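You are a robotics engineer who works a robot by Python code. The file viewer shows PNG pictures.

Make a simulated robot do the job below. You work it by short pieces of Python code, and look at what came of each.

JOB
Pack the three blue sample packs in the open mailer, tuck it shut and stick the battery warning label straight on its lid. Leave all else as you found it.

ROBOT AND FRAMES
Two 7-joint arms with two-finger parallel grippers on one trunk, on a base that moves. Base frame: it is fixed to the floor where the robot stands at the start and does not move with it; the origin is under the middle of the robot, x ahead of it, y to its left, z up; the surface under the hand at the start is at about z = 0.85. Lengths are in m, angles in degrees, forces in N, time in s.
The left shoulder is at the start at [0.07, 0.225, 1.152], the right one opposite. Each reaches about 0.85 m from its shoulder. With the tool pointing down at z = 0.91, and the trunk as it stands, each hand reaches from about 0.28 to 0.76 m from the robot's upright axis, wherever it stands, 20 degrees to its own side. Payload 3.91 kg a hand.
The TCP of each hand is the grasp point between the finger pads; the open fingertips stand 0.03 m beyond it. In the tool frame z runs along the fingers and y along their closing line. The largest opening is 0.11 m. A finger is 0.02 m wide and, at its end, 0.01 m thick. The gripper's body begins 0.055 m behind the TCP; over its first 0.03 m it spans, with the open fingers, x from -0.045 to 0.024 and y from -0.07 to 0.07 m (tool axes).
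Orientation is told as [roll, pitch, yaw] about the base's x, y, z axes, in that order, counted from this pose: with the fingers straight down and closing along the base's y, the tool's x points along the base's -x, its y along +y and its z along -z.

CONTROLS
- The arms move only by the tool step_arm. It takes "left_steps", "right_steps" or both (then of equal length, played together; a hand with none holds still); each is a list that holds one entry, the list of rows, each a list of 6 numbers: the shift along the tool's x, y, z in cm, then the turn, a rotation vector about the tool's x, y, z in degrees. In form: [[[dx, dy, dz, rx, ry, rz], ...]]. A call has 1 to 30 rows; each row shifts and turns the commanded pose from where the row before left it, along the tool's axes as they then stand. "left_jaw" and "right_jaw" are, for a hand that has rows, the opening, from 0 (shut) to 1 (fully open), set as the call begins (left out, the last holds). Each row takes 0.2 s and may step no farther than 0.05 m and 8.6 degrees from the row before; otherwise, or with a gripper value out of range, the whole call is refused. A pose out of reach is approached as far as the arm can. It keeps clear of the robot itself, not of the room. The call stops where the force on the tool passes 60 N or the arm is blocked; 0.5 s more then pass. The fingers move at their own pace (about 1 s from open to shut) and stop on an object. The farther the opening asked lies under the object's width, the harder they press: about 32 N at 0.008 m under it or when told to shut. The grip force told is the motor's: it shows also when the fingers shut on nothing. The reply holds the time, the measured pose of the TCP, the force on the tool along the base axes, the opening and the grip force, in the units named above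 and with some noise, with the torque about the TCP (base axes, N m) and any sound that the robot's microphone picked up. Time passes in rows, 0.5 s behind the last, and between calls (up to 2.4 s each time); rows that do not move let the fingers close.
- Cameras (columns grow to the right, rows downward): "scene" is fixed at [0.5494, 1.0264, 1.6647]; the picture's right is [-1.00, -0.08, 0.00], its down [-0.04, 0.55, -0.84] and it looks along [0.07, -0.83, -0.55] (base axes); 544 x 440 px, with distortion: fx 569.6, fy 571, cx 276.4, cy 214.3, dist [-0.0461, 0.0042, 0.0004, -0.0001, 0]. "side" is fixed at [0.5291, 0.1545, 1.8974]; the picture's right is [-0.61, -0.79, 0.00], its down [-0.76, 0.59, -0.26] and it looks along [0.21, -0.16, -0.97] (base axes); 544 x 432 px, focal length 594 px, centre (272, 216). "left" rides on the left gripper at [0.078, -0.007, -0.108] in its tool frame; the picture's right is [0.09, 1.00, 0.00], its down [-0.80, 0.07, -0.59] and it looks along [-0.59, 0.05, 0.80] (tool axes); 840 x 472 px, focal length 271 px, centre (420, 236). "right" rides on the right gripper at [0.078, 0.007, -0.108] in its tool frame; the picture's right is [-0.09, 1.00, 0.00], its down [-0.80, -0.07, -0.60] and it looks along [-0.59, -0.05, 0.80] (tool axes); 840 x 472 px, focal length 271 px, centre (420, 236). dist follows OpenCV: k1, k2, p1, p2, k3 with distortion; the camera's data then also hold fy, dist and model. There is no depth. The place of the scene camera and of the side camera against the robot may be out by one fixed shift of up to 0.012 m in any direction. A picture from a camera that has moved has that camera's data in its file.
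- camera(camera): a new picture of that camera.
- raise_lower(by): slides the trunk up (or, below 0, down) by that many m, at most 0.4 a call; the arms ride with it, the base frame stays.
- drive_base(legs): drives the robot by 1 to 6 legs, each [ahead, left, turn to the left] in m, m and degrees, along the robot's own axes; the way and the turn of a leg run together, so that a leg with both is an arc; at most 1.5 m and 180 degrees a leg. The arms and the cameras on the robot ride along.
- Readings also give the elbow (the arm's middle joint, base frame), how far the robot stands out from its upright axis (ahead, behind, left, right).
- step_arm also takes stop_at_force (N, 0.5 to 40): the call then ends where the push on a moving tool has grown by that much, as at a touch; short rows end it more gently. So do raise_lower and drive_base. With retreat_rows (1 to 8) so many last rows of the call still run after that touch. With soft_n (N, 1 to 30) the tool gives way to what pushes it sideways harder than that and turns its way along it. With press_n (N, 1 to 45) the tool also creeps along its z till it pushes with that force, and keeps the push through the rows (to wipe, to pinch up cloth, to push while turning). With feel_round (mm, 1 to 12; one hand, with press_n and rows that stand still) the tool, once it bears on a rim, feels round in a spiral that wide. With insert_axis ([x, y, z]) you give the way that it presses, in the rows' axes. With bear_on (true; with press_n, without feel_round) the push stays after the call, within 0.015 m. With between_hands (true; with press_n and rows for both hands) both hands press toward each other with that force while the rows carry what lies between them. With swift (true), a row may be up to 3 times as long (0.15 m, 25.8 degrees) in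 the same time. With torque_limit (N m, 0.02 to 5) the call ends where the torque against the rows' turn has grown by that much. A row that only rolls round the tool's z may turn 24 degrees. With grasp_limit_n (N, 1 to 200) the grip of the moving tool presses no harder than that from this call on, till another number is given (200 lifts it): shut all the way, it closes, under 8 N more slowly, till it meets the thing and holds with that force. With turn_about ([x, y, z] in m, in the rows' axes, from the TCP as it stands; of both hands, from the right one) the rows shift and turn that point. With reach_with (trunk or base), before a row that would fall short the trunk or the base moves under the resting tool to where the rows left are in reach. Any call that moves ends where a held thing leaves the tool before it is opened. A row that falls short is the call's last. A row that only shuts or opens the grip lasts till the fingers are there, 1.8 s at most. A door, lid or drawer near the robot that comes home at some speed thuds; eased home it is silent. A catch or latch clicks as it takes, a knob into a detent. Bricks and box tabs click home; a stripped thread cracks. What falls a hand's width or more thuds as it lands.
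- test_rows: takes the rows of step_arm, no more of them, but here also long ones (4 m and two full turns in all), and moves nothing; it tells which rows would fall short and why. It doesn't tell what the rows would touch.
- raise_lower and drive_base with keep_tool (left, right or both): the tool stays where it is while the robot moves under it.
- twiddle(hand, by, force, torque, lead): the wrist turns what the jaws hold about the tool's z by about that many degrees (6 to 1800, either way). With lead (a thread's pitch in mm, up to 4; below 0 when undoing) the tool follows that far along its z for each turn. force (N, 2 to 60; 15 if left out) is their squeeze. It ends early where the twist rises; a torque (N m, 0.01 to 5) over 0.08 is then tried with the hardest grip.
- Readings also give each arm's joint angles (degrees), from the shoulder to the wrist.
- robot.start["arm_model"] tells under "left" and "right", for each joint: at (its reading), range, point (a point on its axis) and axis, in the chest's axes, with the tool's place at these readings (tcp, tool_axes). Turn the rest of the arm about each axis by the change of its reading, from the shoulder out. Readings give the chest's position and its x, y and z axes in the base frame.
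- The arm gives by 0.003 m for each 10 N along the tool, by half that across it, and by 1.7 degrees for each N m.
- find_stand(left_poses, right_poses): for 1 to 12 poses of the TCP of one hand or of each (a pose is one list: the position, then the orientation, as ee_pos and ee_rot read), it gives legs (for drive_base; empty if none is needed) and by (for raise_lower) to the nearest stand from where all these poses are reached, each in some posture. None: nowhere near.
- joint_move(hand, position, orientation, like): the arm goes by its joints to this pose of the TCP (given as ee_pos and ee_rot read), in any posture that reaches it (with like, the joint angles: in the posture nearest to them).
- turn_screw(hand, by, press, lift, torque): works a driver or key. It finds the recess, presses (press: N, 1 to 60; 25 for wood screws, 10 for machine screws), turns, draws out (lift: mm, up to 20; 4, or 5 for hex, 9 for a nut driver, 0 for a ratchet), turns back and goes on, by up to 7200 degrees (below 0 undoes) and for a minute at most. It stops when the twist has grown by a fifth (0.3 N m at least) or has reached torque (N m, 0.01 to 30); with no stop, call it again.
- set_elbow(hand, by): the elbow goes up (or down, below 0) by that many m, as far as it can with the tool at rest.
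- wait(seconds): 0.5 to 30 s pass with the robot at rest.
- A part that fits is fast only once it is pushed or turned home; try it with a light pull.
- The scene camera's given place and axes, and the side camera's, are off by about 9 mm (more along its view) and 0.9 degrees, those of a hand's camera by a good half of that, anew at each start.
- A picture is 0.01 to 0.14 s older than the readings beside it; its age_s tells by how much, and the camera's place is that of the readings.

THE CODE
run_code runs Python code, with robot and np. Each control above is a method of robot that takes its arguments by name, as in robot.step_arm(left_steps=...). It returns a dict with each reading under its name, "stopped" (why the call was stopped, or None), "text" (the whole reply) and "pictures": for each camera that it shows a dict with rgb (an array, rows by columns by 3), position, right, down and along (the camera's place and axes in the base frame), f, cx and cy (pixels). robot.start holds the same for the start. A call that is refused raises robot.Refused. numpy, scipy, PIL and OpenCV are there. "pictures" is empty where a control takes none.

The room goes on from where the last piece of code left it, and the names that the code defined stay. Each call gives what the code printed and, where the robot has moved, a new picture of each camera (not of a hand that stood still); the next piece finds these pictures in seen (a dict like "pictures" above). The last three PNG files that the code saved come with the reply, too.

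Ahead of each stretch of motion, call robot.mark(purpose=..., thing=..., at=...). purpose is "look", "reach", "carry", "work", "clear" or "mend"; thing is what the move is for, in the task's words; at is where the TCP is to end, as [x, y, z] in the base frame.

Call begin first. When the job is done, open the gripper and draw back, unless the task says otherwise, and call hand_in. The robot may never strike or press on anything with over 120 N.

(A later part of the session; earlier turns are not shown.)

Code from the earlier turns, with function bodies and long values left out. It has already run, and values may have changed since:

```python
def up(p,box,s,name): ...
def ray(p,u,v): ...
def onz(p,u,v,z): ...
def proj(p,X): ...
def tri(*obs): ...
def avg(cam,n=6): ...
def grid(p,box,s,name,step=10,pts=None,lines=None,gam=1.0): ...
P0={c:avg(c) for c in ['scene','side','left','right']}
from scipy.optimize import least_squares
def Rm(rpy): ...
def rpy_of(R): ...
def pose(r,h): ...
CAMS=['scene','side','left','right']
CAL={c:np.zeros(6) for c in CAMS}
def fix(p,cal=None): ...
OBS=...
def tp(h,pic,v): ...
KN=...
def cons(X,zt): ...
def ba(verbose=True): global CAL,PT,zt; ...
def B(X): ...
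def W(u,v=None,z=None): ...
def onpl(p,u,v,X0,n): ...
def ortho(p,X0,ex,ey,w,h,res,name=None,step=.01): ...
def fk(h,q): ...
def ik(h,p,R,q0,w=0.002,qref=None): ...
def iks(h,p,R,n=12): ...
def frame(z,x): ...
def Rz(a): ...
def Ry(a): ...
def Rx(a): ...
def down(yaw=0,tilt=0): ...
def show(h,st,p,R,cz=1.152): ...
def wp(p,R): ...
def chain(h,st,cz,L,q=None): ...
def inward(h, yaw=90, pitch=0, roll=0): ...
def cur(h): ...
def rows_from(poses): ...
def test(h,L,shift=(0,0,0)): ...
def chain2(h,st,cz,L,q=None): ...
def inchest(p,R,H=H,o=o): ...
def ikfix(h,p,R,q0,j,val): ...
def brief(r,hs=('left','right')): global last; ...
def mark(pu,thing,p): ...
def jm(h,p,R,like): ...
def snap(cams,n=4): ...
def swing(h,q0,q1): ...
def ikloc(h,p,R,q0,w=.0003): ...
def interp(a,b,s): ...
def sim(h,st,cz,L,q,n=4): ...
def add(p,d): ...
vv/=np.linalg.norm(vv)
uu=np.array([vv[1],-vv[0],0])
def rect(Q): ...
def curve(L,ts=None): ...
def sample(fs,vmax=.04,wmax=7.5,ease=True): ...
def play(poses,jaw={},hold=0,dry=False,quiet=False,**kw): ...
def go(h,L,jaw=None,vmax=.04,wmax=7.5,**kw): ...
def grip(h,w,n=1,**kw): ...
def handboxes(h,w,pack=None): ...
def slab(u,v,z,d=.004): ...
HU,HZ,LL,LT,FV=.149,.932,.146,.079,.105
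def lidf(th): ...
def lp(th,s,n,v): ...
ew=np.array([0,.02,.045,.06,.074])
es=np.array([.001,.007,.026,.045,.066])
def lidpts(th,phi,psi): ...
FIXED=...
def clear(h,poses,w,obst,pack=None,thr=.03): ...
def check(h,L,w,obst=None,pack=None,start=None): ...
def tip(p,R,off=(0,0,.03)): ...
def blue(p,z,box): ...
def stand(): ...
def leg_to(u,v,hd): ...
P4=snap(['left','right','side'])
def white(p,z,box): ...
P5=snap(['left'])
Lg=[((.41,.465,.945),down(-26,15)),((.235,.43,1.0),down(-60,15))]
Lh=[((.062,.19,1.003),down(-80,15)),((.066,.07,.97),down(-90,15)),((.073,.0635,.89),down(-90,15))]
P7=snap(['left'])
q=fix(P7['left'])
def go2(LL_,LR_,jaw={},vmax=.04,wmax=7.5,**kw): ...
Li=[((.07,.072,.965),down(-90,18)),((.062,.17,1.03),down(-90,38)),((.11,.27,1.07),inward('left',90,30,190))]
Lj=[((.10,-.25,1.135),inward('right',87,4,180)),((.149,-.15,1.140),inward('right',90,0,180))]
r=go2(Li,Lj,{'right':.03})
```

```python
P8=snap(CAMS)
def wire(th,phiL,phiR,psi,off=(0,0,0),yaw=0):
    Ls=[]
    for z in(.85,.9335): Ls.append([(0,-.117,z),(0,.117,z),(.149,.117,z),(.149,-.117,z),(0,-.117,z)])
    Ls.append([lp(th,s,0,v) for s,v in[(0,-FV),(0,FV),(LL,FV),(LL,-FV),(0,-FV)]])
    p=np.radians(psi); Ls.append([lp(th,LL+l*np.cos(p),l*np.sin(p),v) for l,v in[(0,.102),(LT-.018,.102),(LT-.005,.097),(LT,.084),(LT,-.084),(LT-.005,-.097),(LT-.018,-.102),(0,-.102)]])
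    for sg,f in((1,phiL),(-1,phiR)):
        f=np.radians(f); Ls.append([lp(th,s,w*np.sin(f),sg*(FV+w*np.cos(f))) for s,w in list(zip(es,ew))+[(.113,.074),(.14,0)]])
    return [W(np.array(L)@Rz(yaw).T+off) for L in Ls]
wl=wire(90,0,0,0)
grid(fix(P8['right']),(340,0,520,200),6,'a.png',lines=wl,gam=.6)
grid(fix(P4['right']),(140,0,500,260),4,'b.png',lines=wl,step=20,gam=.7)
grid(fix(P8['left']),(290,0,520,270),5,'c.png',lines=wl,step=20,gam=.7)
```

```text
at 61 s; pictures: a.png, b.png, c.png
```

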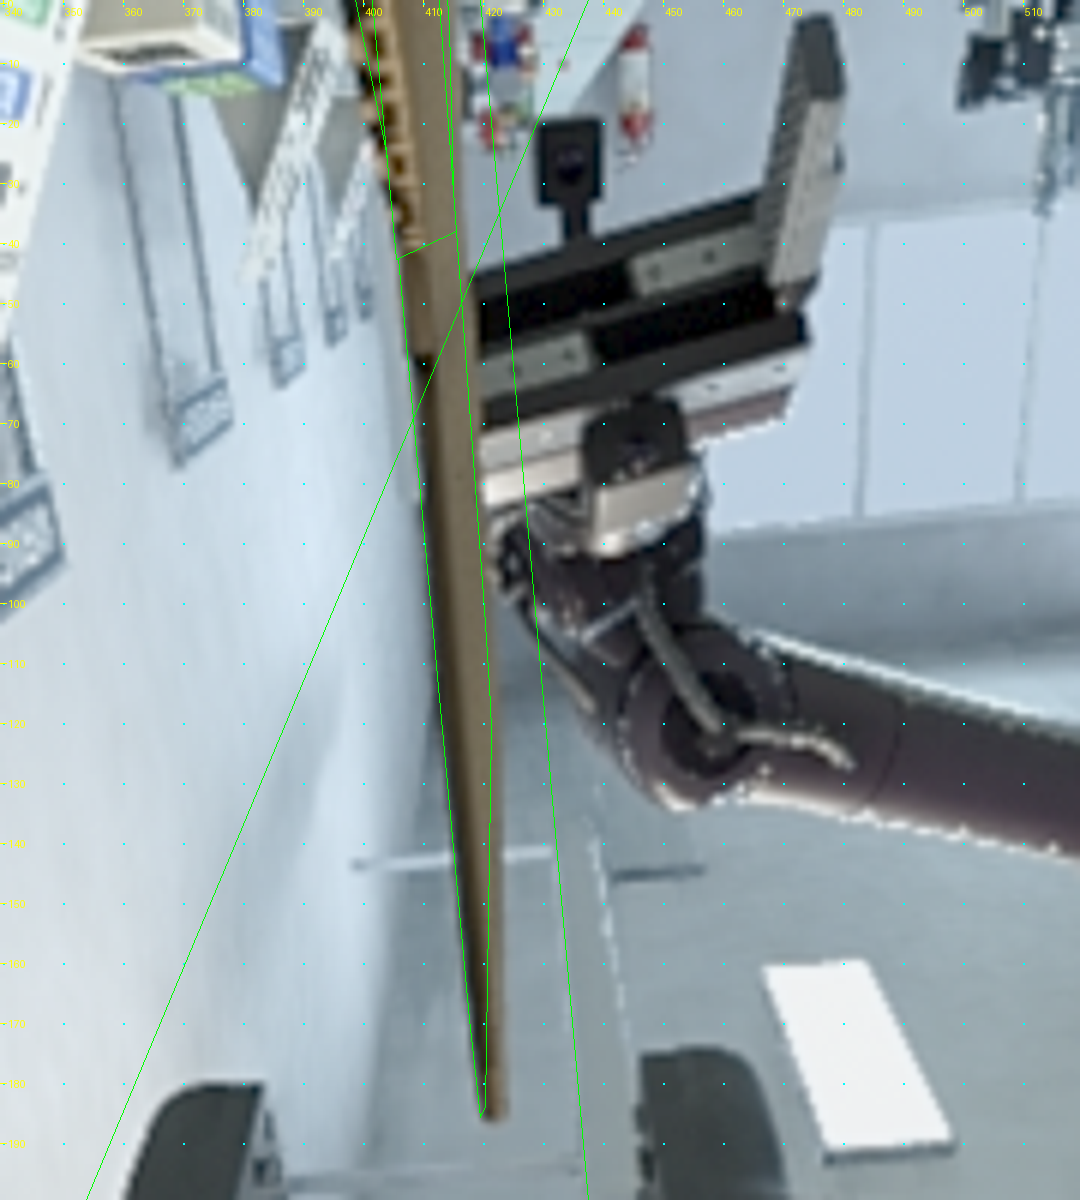

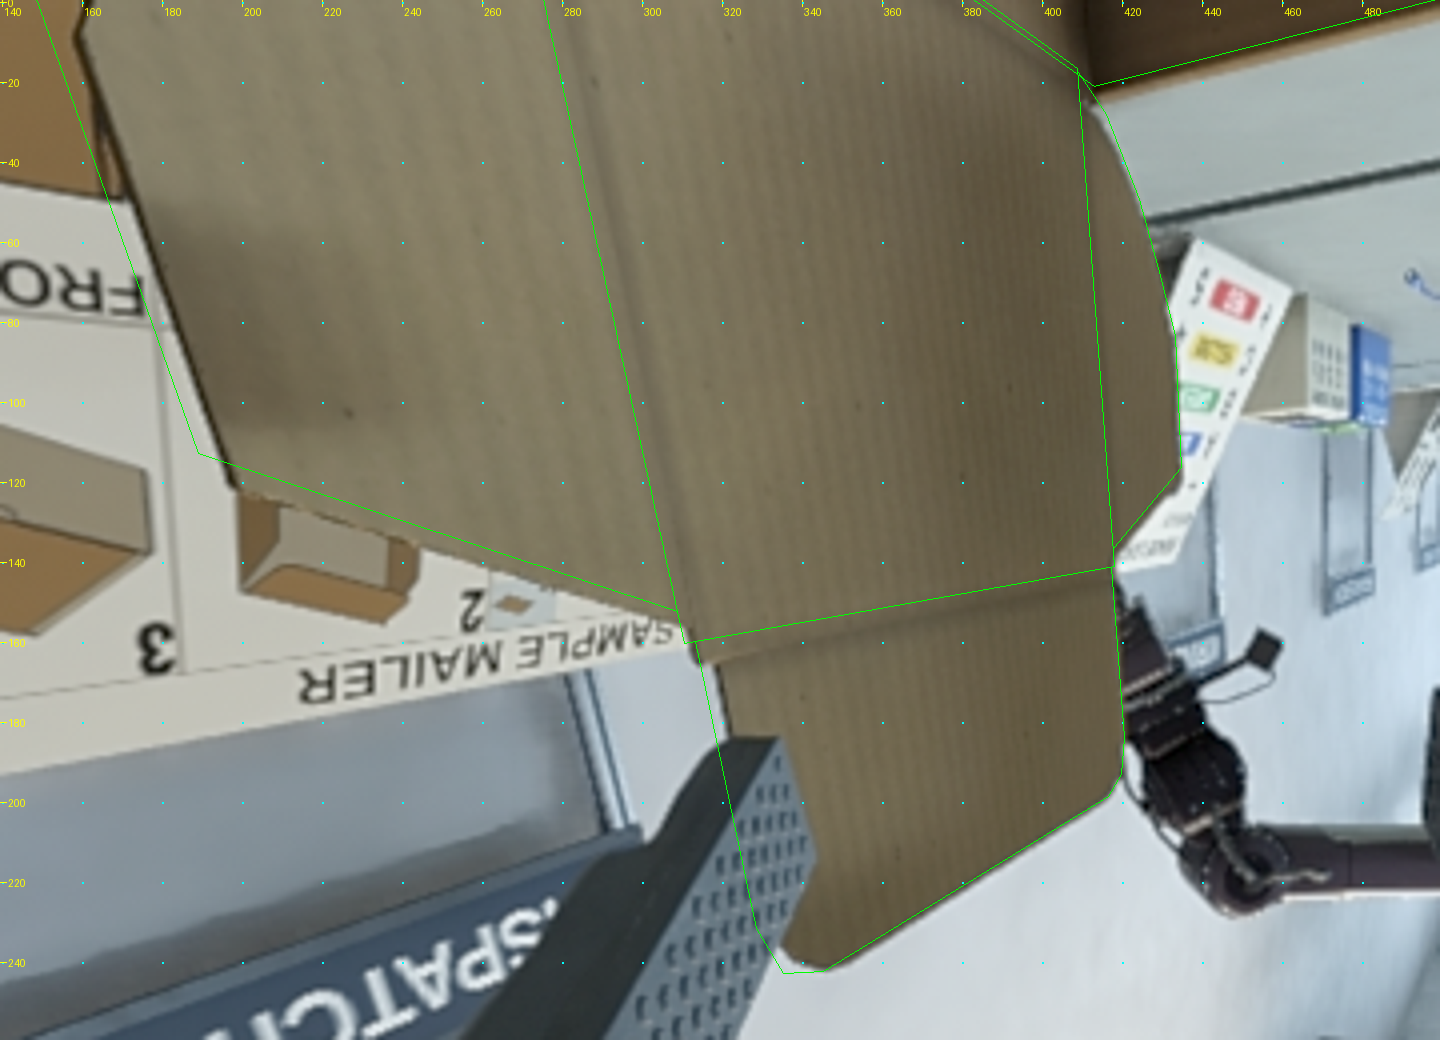

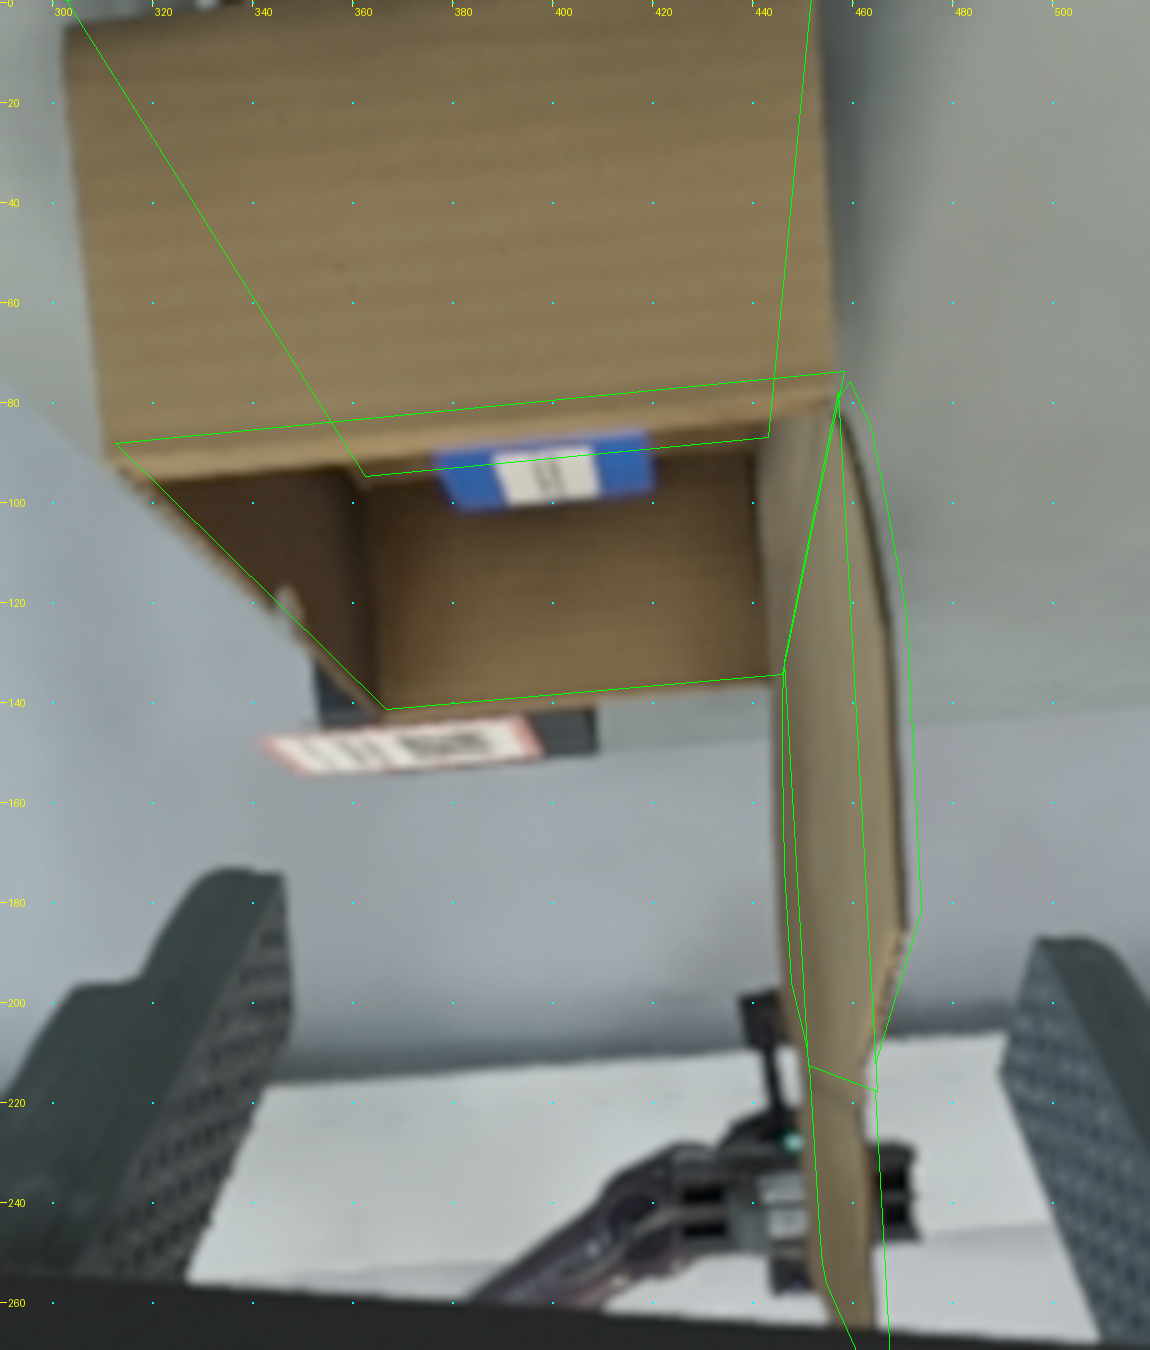

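```python
OBS=[o for o in OBS if o[0]!='box_blb' and not(o[0]=='box_flb' and o[1]['name']=='right')]
add(P8['left'],{'box_flt':(310.5,91.5),'box_blt':(457,76.5),'box_flb':(302,5),'box_frt':(364.5,144),'earL':(470,186),'lidL':(462,220)})
add(P4['right'],{'earR':(198,121.5),'earR2':(159,9),'lidR':(314.5,165.5),'earL':(434.5,120),'earL2':(433.5,86),'lidL':(417.5,144)})
add(P0['side'],{'lidL':(184,249),'lidR':(322.5,204.5),'earR2':(363.7,205.5)}); add(P0['scene'],{'lidL':(216,196),'lidR':(263.5,150.5),'earR2':(278.3,168)}); add(P0['right'],{'lidL':(825.5,426.5)})
add(P7['left'],{'box_flb':(263,63),'box_flt':(123,193),'box_blt':(720,237)})
add(P8['right'],{'lidR':(410,58)})
KN+=[(tp('right',P4,[-.01,.0428,.03]),P4['side'],373.3,293.3),(tp('right',P4,[.01,-.0428,.03]),P4['side'],375.3,233.3)]
ba(False)
for c in CAMS: print(c,CAL[c][:3],np.degrees(CAL[c][3:]))
print(zt)
for k in PT:
    if k[:2] not in('p1','pk','ca'): print(k,B(PT[k]))
C={c:fix(P0[c]) for c in CAMS}
q=fix(P4['right']); print('crease',[B(onpl(q,*a,W(.1462,0,0),uu)) for a in [(340,160),(380,151.5),(350,241),(410,203),(296,60),(310,130),(320,175)]])
q=fix(P8['right']); print('edge',[B(onpl(q,*a,W(0,-.1,0),vv)) for a in [(410,62),(415,120),(419,165)]])
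```

```text
scene [-0.0032  0.0095  0.0015] [-1.0228 -0.4531 -0.3488]
side [ 0.0029 -0.0011 -0.0011] [ 0.2666 -0.0725  0.3178]
left [-0.0023  0.0046 -0.0053] [0.0637 0.2394 0.0062]
right [0.0011 0.0056 0.0083] [-0.1761  0.0336 -0.4476]
0.8517597468838943
box_blt [0.1481 0.1179 0.9348]
box_flb [-0.0011  0.1172  0.852 ]
box_flt [-0.002   0.1179  0.9347]
box_frb [-0.0011 -0.1156  0.852 ]
box_frt [-0.0024 -0.1169  0.9356]
disp_bl [ 0.0727 -0.1529  0.9217]
disp_br [ 0.0701 -0.2706  0.922 ]
disp_flb [-0.0355 -0.1504  0.852 ]
disp_frb [-0.0376 -0.2675  0.8517]
earL [0.1471 0.1795 1.0472]
earL2 [0.1472 0.1792 0.9999]
earR [ 0.147  -0.1779  1.0486]
earR2 [ 0.1472 -0.1778  1.001 ]
lab_bl [ 0.0459 -0.1714  0.9259]
lab_br [ 0.0444 -0.2496  0.9259]
lab_fl [-0.0694 -0.17    0.9239]
lab_fr [-0.0707 -0.2475  0.9249]
lidL [0.147  0.1049 1.0804]
lidR [ 0.1472 -0.1019  1.0829]
crease [array([ 0.1462, -0.0731,  1.0813]), array([ 0.1462, -0.0042,  1.0808]), array([ 0.1462, -0.0796,  1.1571]), array([0.1462, 0.058 , 1.1562]), array([ 0.1462, -0.1009,  1.0092]), array([ 0.1462, -0.1015,  1.0554]), array([ 0.1462, -0.1009,  1.0897])]
edge [array([ 0.1474, -0.1   ,  1.0849]), array([ 0.1474, -0.1   ,  1.1114]), array([ 0.1474, -0.1   ,  1.1369])]
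at 61 s; pictures: none, as the robot has not moved
```

```python
HU,HZ,LL,LT=.1473,.9355,.145,.0765
CR=np.array([HU,-.092,HZ+LL]); RT=.06
def tuckpose(psi,r=RT,v=None):
    a=np.radians(psi); p=CR+r*np.array([-np.sin(a),0,np.cos(a)])
    if v is not None: p[1]=v
    return p,inward('right',90,0,180+psi)
for ps in (0,60,100,120):
    ob={k:x for k,x in {**FIXED,**lidpts(90,0,ps)}.items() if k!='tuck'}; print(ps,clear('right',[tuckpose(ps)],.004,ob))
r=go('right',[((.148,-.125,1.1405),tuckpose(0)[1]),tuckpose(0)],vmax=.025)
mark('work','tuck flap of the mailer',tuckpose(120)[0])
r=grip('right',.0035)
path=sample({'right':lambda s:tuckpose(120*s)},wmax=8); play(path,dry=True)
P9=snap(['right','side'],2); grid(P9['right'],(300,0,540,280),4,'a.png',step=0,gam=.6)
```

```text
0 {'earR': (0.017, 'cam', 0)}
60 {'earR': (0.0172, 'cam', 0)}
100 {'earR': (0.0216, 'cam', 0)}
120 {'earR': (0.0042, 'body', 0)}
t 62.3 stopped None base [0.2236, 0.2131, -19.7] chest z 1.3501 {}
  right [ 0.145  -0.091   1.1412] [138.5 -89.7 -48.3] F [ 0.1  0.  -0.1] T [-0.02  0.02  0.  ] open 0.0313 0.1 
     q [72.1, 56.2, -101.6, 90.9, 11.5, 56.1, 71.9] elb [-0.13 -0.47  1.29]
["right joints allow a turn about the tool's z of: [150.0, -270.0]"]
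t 63.4 stopped None base [0.2236, 0.2131, -19.7] chest z 1.35 {}
  right [ 0.1458 -0.0914  1.1413] [170.3 -89.7 -79.7] F [-0.6  0.4  0.2] T [-0.01 -0.03  0.  ] open 0.007 0.1 
     q [72.0, 56.1, -101.6, 90.7, 11.6, 56.2, 71.8] elb [-0.13 -0.47  1.29]
["right joints allow a turn about the tool's z of: [150.0, -270.0]"]
18 rows: every row is in reach
at 63 s; pictures: scene, right, side, a.png
```

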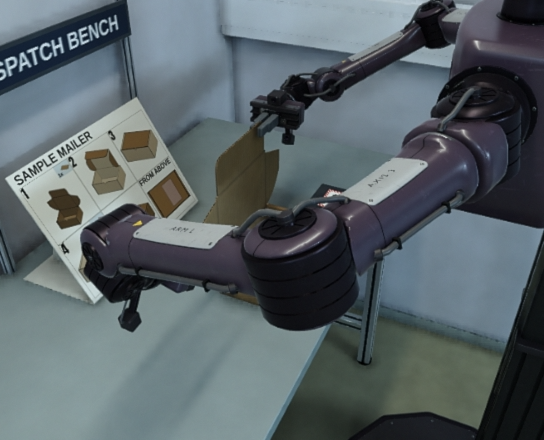

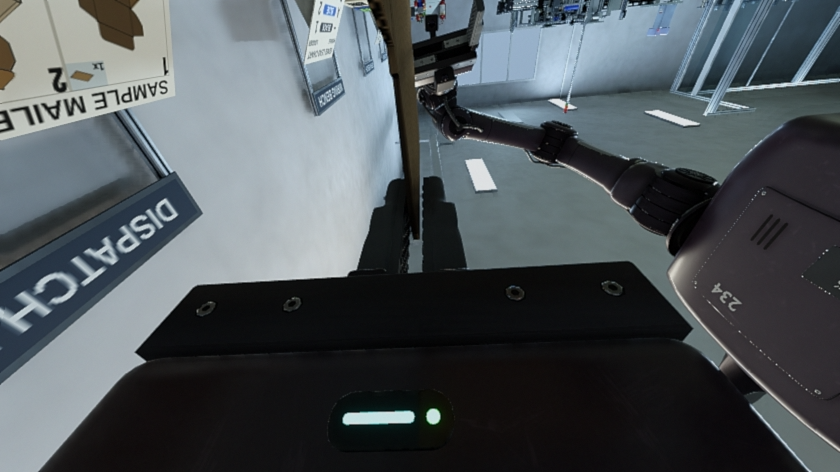

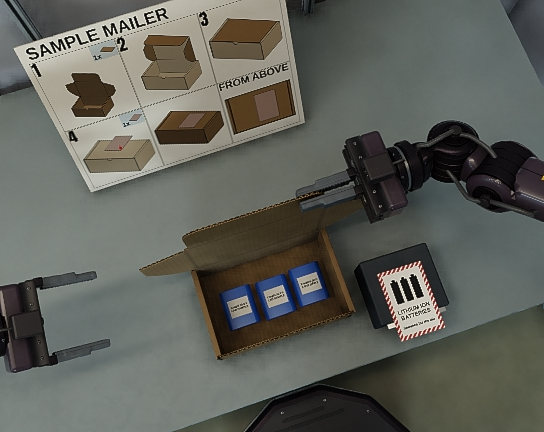

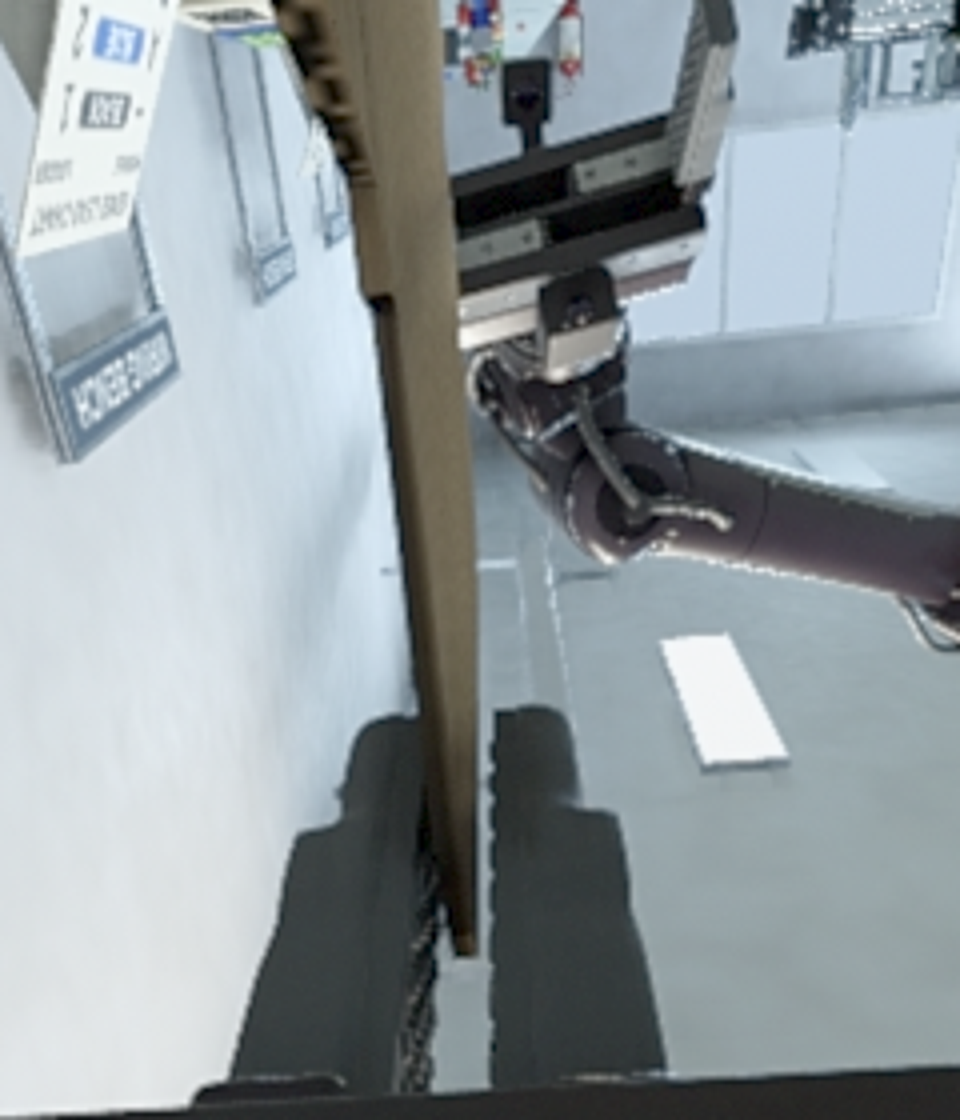

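```python
path=sample({'right':lambda s:tuckpose(70*s)},wmax=8)
r=play(path,{'right':.003})
print(tuckpose(70)[0])
P10=snap(['left','side'],2); wl=wire(90,0,0,70)
grid(fix(P10['left']),(290,0,520,270),4,'a.png',lines=wl,step=20,gam=.7)
grid(fix(P10['side']),(130,180,380,370),4,'b.png',lines=wl,step=20,gam=.7)
```

```text
t 66.2 stopped stopped in row 11 (right hand): the held thing left the tool; the commanded pose is now the measured one base [0.2236, 0.2131, -19.7] chest z 1.3502 {}
  right [ 0.0907 -0.0925  1.1017] [ -90.   -21.3 -179.5] F [-0.1 -0.3 -0.1] T [-0.06  0.19  0.01] open 0.0062 11.2 
     q [79.2, 57.6, -122.6, 97.4, 27.1, 51.9, 3.6] elb [-0.13 -0.47  1.31]
["right joints allow a turn about the tool's z of: [220.0, -190.0]", 'stopped in row 11 (right hand): the held thing left the tool; the commanded pose is now the measured one']
[ 0.0909 -0.092   1.101 ]
at 66 s; pictures: scene, right, side, a.png, b.png
```

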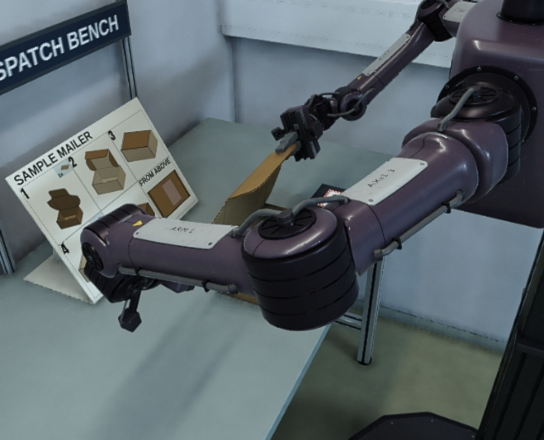

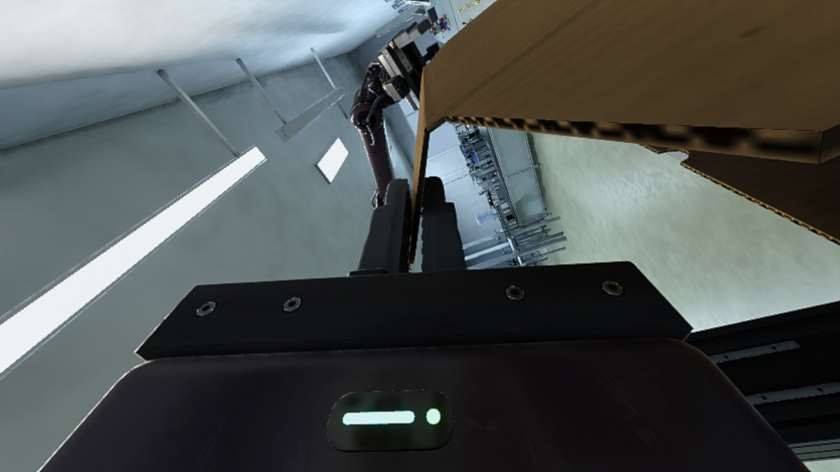

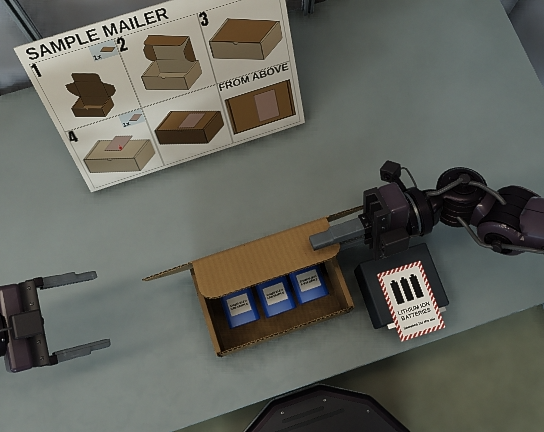

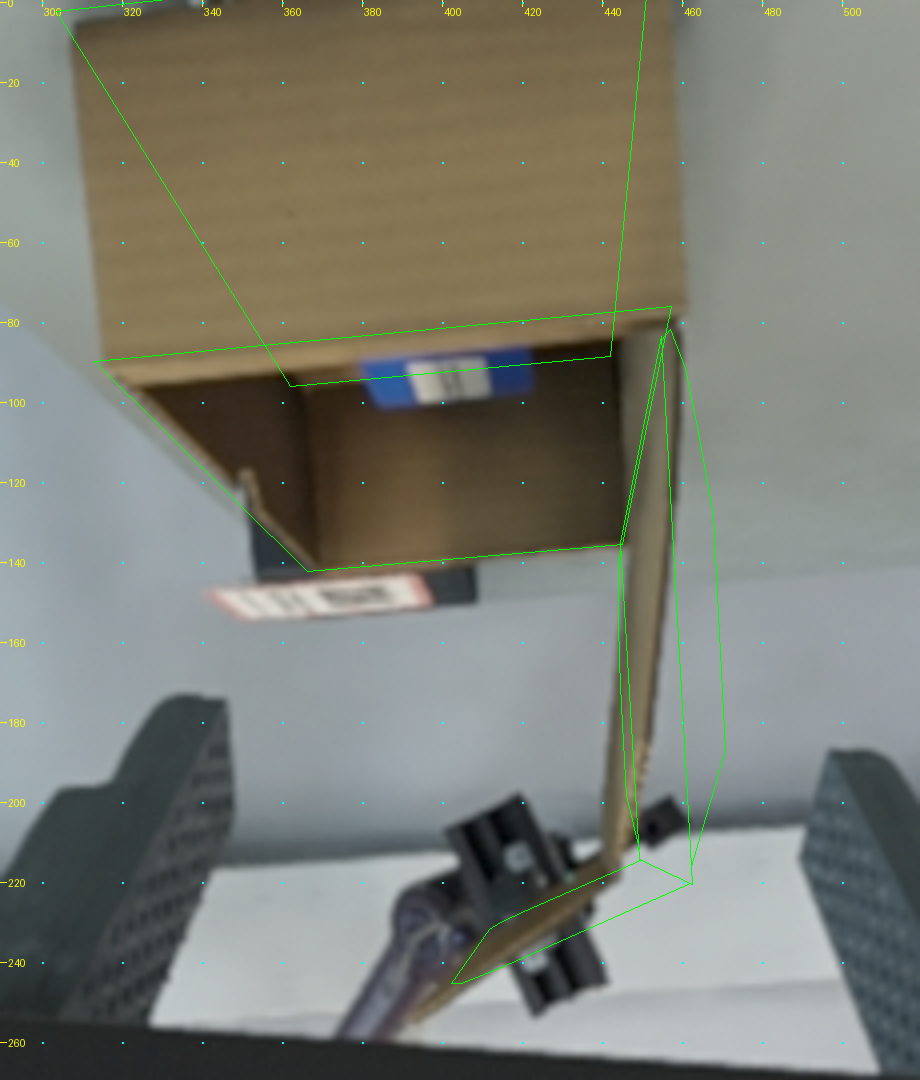

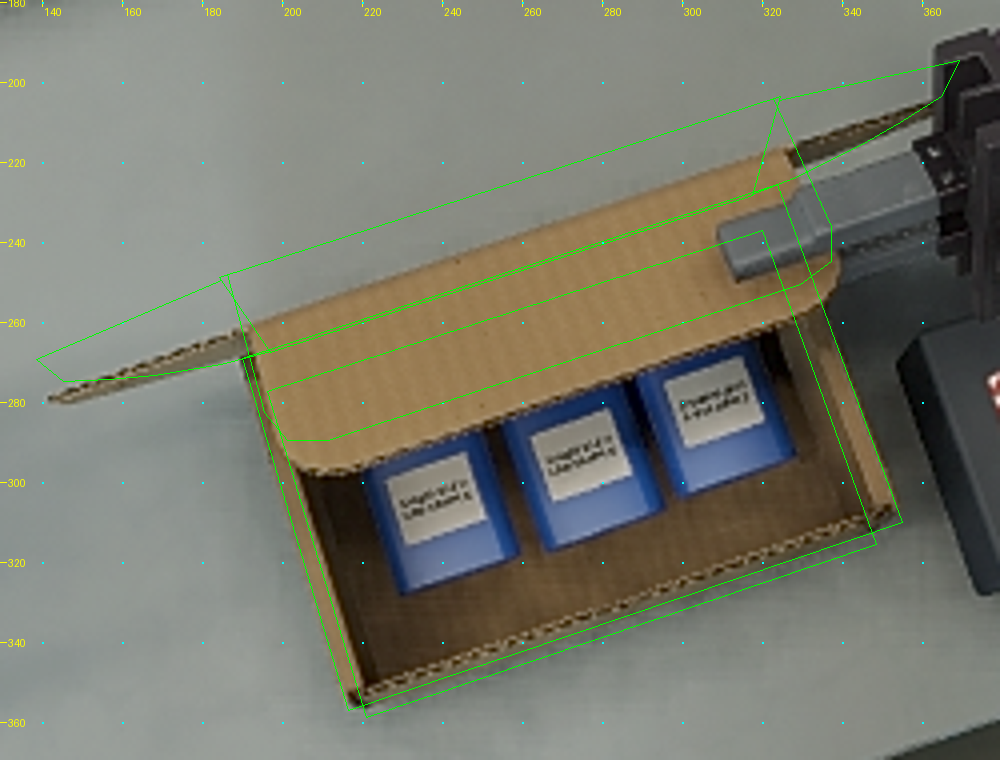

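```python
ST=dict(du=0,dv=0,yaw=0,pitch=0,roll=0,dz=0,th=90,phL=0,phR=0,psi=0)
def bx(X,st=None):
    st=st or ST; c=np.array([.073,0,.852]); return (np.array(X,float)-c)@(Rz(st['yaw'])@Ry(st['pitch'])@Rx(st['roll'])).T+c+[st['du'],st['dv'],st['dz']]
def feat(n,st):
    th=st['th']; sg=1 if n[-1]=='L' else -1; f=np.radians(st['phL' if sg>0 else 'phR']); p=np.radians(st['psi']); k=n[:-1]
    X={'ft':(-.002,sg*.1172,.935),'bt':(.1485,sg*.1172,.935),'fb':(-.0012,sg*.1165,.852),'bb':(.148,sg*.1165,.852),
       'lid':lp(th,LL+.001,0,sg*.1035),'ear':lp(th,.1125,.0745*np.sin(f),sg*(.104+.0745*np.cos(f))),'ear2':lp(th,.065,.0745*np.sin(f),sg*(.104+.0745*np.cos(f))),
       'tip':lp(th,LL+LT*np.cos(p),LT*np.sin(p),sg*.084)}[k]
    return bx(np.array(X)+[0,.0007,0],st)
def fitst(ob,free):
    ob=[(fix(p),n,uv) for p,d in ob for n,uv in d.items()]
    def f(x):
        st={**ST,**dict(zip(free,x))}; r=[]
        for p,n,uv in ob:
            if n.startswith('line'):
                k=n.split(':')[1]; a,b=proj(p,W(np.array([feat(k+'L',st),feat(k+'R',st)]))); d=(b-a)/np.linalg.norm(b-a); e=np.array(uv)-a; r+=[d[0]*e[1]-d[1]*e[0],0]
            else: r+=list(proj(p,W(feat(n,st)))[0]-uv)
        return np.array(r)
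    s=least_squares(f,[ST[k] for k in free],x_scale=[.002 if k[0]=='d' else 1 for k in free],loss='soft_l1')
    ST.update(zip(free,map(float,s.x))); print({k:round(v,4) for k,v in ST.items()}); print([(p['name'][:2],n,np.round(e,1).tolist()) for (p,n,_),e in zip(ob,s.fun.reshape(-1,2))])
def wire2(st=None):
    st=st or ST; Ls=wire(st['th'],st['phL'],st['phR'],st['psi'])[2:]; Ls=[W(bx(B(L),st)) for L in Ls]
    for k in 'tb': Ls.append(W(np.array([feat(a+k+b,st) for a,b in['fL','fR','bR','bL','fL']])))
    return [np.concatenate([np.linspace(a,b,4) for a,b in zip(L[:-1],L[1:])]) for L in Ls]
def over(p,box,s,name,gam=.7,step=20):
    q=fix(p); Ls=[]
    for L in wire2():
        for a,b in zip(L[:-1],L[1:]):
            if min((a-q['position'])@q['along'],(b-q['position'])@q['along'])>.02: Ls.append([a,b])
    grid(q,box,s,name,lines=Ls,gam=gam,step=step)
FV=.104
fitst([(P10['side'],{'earL':(142,279.2),'lidL':(189.5,262.7),'lidR':(327,217),'ftL':(218.2,356.5),'ftR':(353.3,307.8),'line:tip':(260,282)}),
       (P10['left'],{'ftL':(315.8,90.8),'btL':(461.8,78),'fbL':(307,5.8),'earL':(452,186.5),'lidL':(444.5,219.5),'ftR':(367.5,143),'tipL':(393.3,255.3)})],['du','dv','yaw','pitch','roll','dz','th','psi'])
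q=fix(P10['right'] if 'right' in P10 else snap(['right'],2)['right'])
print('crease R',B(onpl(q,429,129,W(0,-.102,0),vv)),feat('lidR',ST),'tipR',B(onpl(q,412,262,W(0,-.09,0),vv)),feat('tipR',ST))
r=robot.wait(seconds=.5); brief(r,['right'])
```

```text
{'du': 0.0048, 'dv': -0.0007, 'yaw': 0.3427, 'pitch': 0.0727, 'roll': 0.0759, 'dz': -0.0001, 'th': 80.2151, 'phL': 0, 'phR': 0, 'psi': 48.3253}
[('si', 'earL', [-0.1, 0.1]), ('si', 'lidL', [0.1, -0.6]), ('si', 'lidR', [1.2, -0.7]), ('si', 'ftL', [-2.0, -0.7]), ('si', 'ftR', [1.5, 0.1]), ('si', 'line:tip', [-0.0, 0.0]), ('le', 'ftL', [-0.2, 0.7]), ('le', 'btL', [-0.5, -1.1]), ('le', 'fbL', [-0.0, -0.7]), ('le', 'earL', [0.3, -0.5]), ('le', 'lidL', [-0.4, 1.3]), ('le', 'ftR', [0.9, -0.1]), ('le', 'tipL', [-0.9, 0.6])]
crease R [ 0.1243 -0.102   1.0775] [ 0.1282 -0.1035  1.0791] tipR [ 0.0633 -0.09    1.1158] [ 0.0633 -0.0844  1.1186]
t 67.0 stopped None base [0.2236, 0.2131, -19.7] chest z 1.3502 {}
  right [ 0.0905 -0.0926  1.1012] [ -90.1  -21.5 -179.6] F [-0.1 -0.4  0.2] T [-0.05  0.22  0.  ] open 0.0049 8.8 
     q [79.1, 57.6, -122.4, 97.3, 27.1, 51.9, 3.9] elb [-0.13 -0.47  1.31]
at 67 s; pictures: scene, right, side
```

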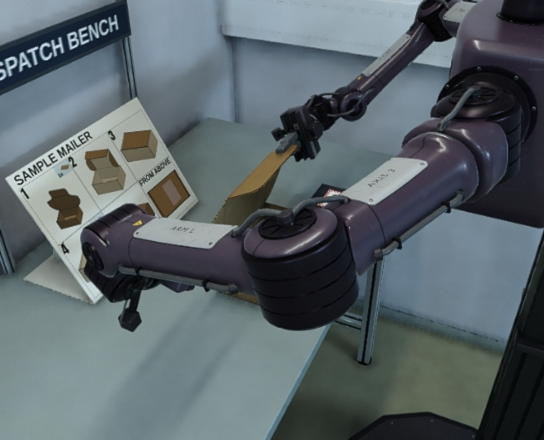

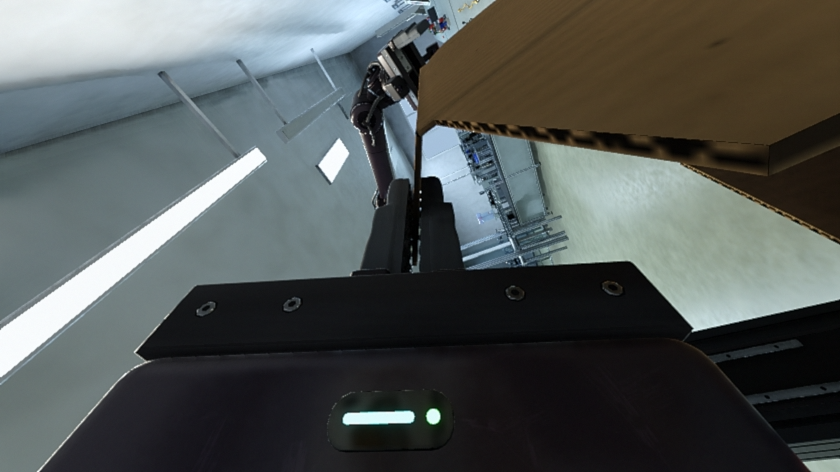

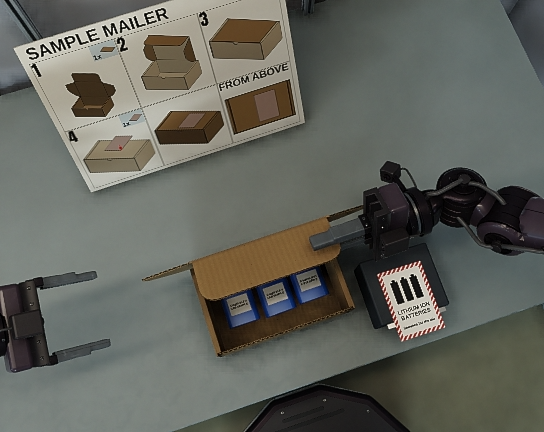

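```python
q=fix(snap(['right'],2)['right']); print(B(onpl(q,421,130,W(0,-.102,0),vv)))
CR=np.array([.1255,-.092,1.0785]); p0,R0_=cur('right')
def f(s):
    a=68.5+s*(114-68.5); b=np.radians(a-5); p=CR+.042*np.array([-np.sin(b),0,np.cos(b)])
    b0=np.radians(63.5); e=p0-(CR+.042*np.array([-np.sin(b0),0,np.cos(b0)]))
    return p+e*max(0,1-2.5*s), inward('right',90,0,180+a)
print(f(0)[0],f(.4)[0],f(1)[0])
r=play(sample({'right':f},wmax=7))
P11=snap(['left','side'],2)
ST['psi']=100
over(P11['left'],(290,0,520,270),4,'a.png'); over(P11['side'],(130,180,380,370),4,'b.png')
```

```text
[ 0.1256 -0.102   1.0811]
[ 0.0905 -0.0926  1.1012] [ 0.0839 -0.092   1.0846] [ 0.0858 -0.092   1.0648]
t 69.1 stopped None base [0.2236, 0.2131, -19.7] chest z 1.3503 {}
  right [ 0.0859 -0.0919  1.0647] [ -90.1   24.1 -179.7] F [ 0.6  1.  -0.8] T [-0.03  0.2   0.02] open 0.0051 9.9 
     q [75.0, 53.8, -124.6, 92.3, 32.6, 52.6, -41.8] elb [-0.12 -0.46  1.29]
["right joints allow a turn about the tool's z of: [280.0, -140.0]"]
at 69 s; pictures: scene, right, side, a.png, b.png
```

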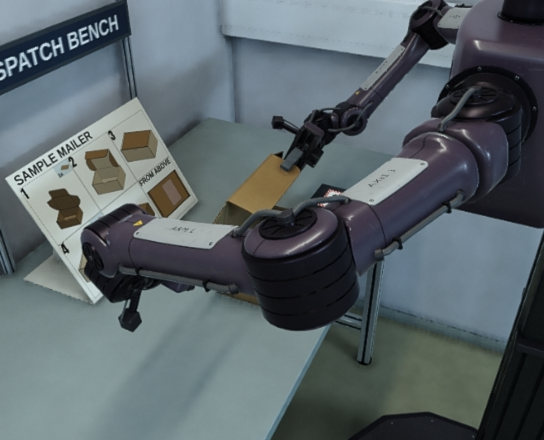

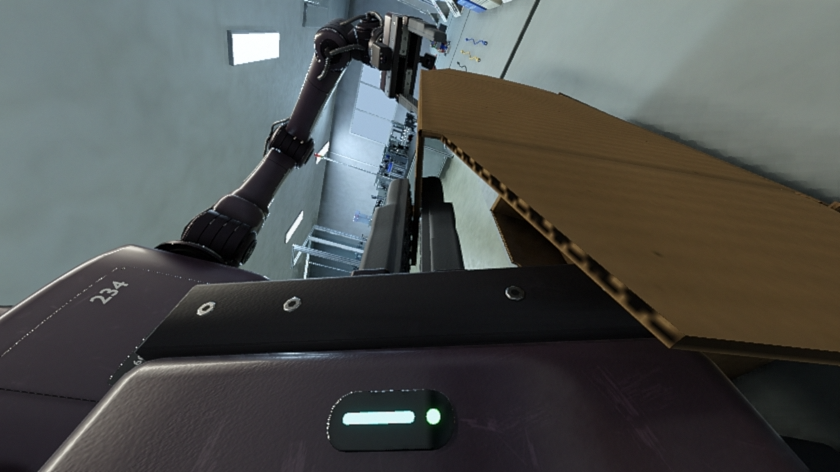

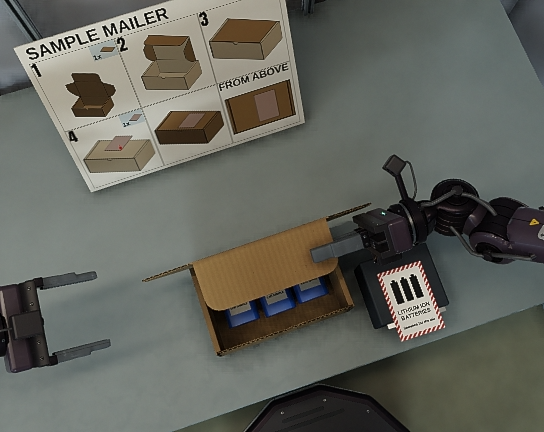

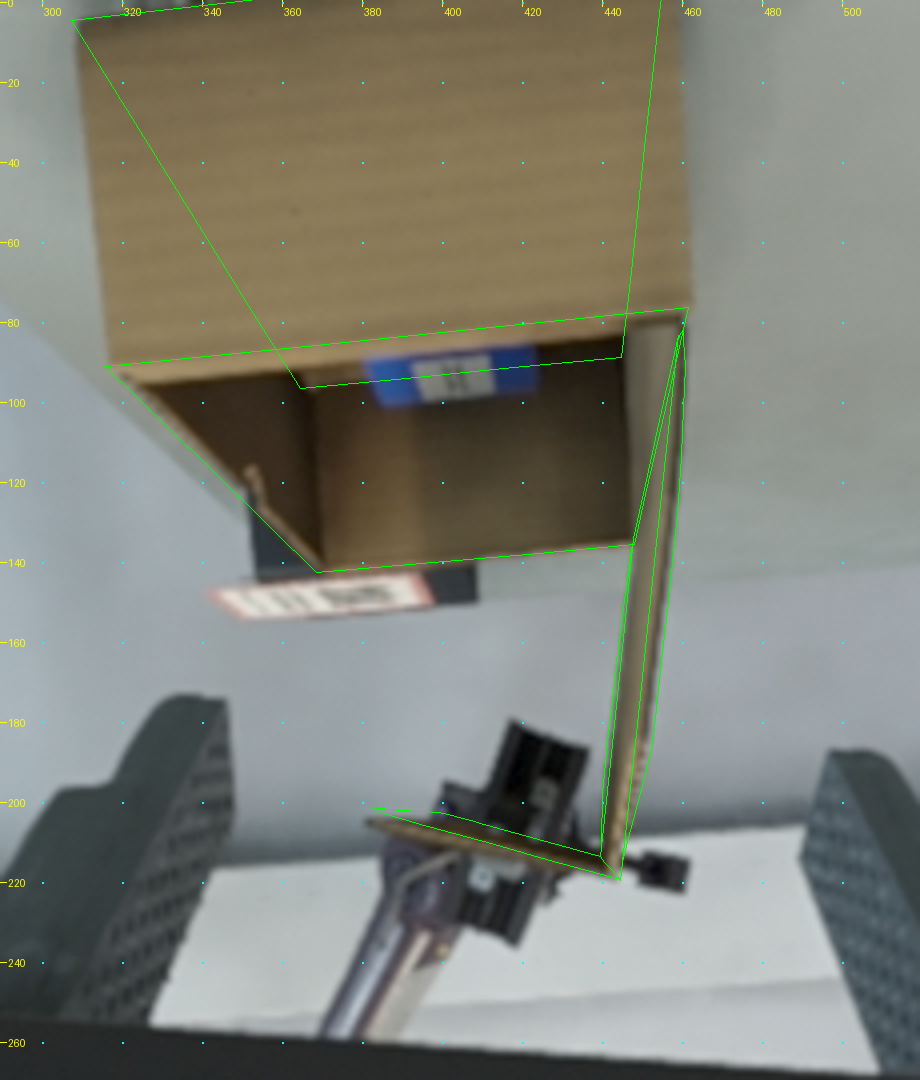

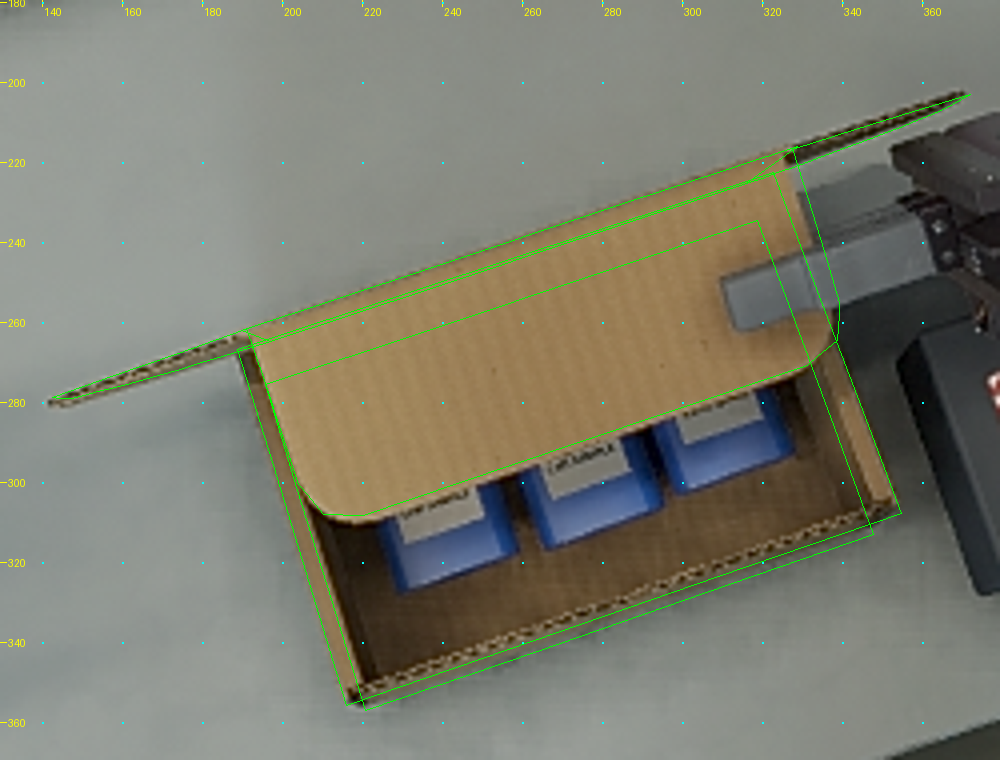

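```python
ST.update(psi=97,pitch=0,roll=0,dz=0,du=.0058)
def obst(st=None,skip=()):
    st=st or ST; o={k:bx(x+[-.0015,0,.0012],st) if k.startswith('wall') else x for k,x in FIXED.items()}
    a=lidpts(st['th'],st['phL'],st['psi']); a['earR']=lidpts(st['th'],st['phR'],st['psi'])['earR']
    o.update({k:bx(x,st) for k,x in a.items()}); return {k:x for k,x in o.items() if k not in skip}
def earpose(h,th,phi,gam=50,s=.093,w=.05,back=0,st=None):
    st=st or ST; sg=1 if h=='left' else -1; d,n=lidf(th); f=np.radians(phi); g=np.radians(gam)
    e=n*np.sin(f)+np.array([0,sg,0])*np.cos(f)
    R=Rz(st['yaw'])@frame(-e*np.cos(g)-d*np.sin(g),-d+e)
    return tip(bx(lp(th,s,0,sg*FV+.0007)+w*e,st),R,(0,0,.03+back))
def tk(a,v): b=np.radians(a-2); return (np.array([CR[0]-.042*np.sin(b),v,CR[2]+.042*np.cos(b)]),inward('right',90,0,180+a))
Lk=[tk(94,-.094),((.088,-.15,1.095),inward('right',90,5,262)),earpose('right',86,0,back=.065)]
Ll=[earpose('left',86,0,back=.065)]
for th in (80,88): check('right',Lk,.04,obst({**ST,'th':th,'psi':80}))
check('left',Ll,.04,obst())
mark('clear','tuck flap of the mailer',Lk[-1][0])
r=go2(Ll,Lk,{'left':.04,'right':.04})
P12=snap(CAMS,3); ST.update(th=86,psi=80)
over(P12['left'],(150,0,600,290),3,'a.png'); over(P12['side'],(130,180,380,370),5,'b.png',step=10); over(P12['right'],(250,0,700,290),3,'c.png')
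```

```text
{'lid': (0.0261, 'fin+', 0), 'tuck': (0.0008, 'fin-', 0), 'earR': (0.0079, 'body', 0)}
19 rows: every row is in reach
{'tuck': (-0.0073, 'fin-', 0), 'earR': (0.0206, 'body', 0)}
19 rows: every row is in reach
{}
6 rows: every row is in reach
t 74.1 stopped None base [0.2236, 0.2131, -19.7] chest z 1.3503 {}
  left [0.1393 0.2155 1.1012] [  4.9 -39.8 -92.6] F [-0.1  0.6 -0.4] T [ 0.    0.02 -0.01] open 0.0405 0.0 
     q [86.4, 65.7, -91.8, 96.9, -59.0, 29.2, 37.0] elb [-0.15  0.49  1.34]
  right [ 0.1427 -0.2129  1.1015] [ -5.5 -39.8  93.9] F [-0.5 -0.4  0. ] T [-0.03  0.01 -0.02] open 0.0403 0.1 
     q [105.0, 62.4, -116.9, 97.8, -46.3, 34.5, 42.6] elb [-0.15 -0.48  1.38]
["left joints allow a turn about the tool's z of: [220.0, -140.0]", "right joints allow a turn about the tool's z of: [140.0, -220.0]"]
at 74 s; pictures: scene, right, left, side, a.png, b.png, c.png
```

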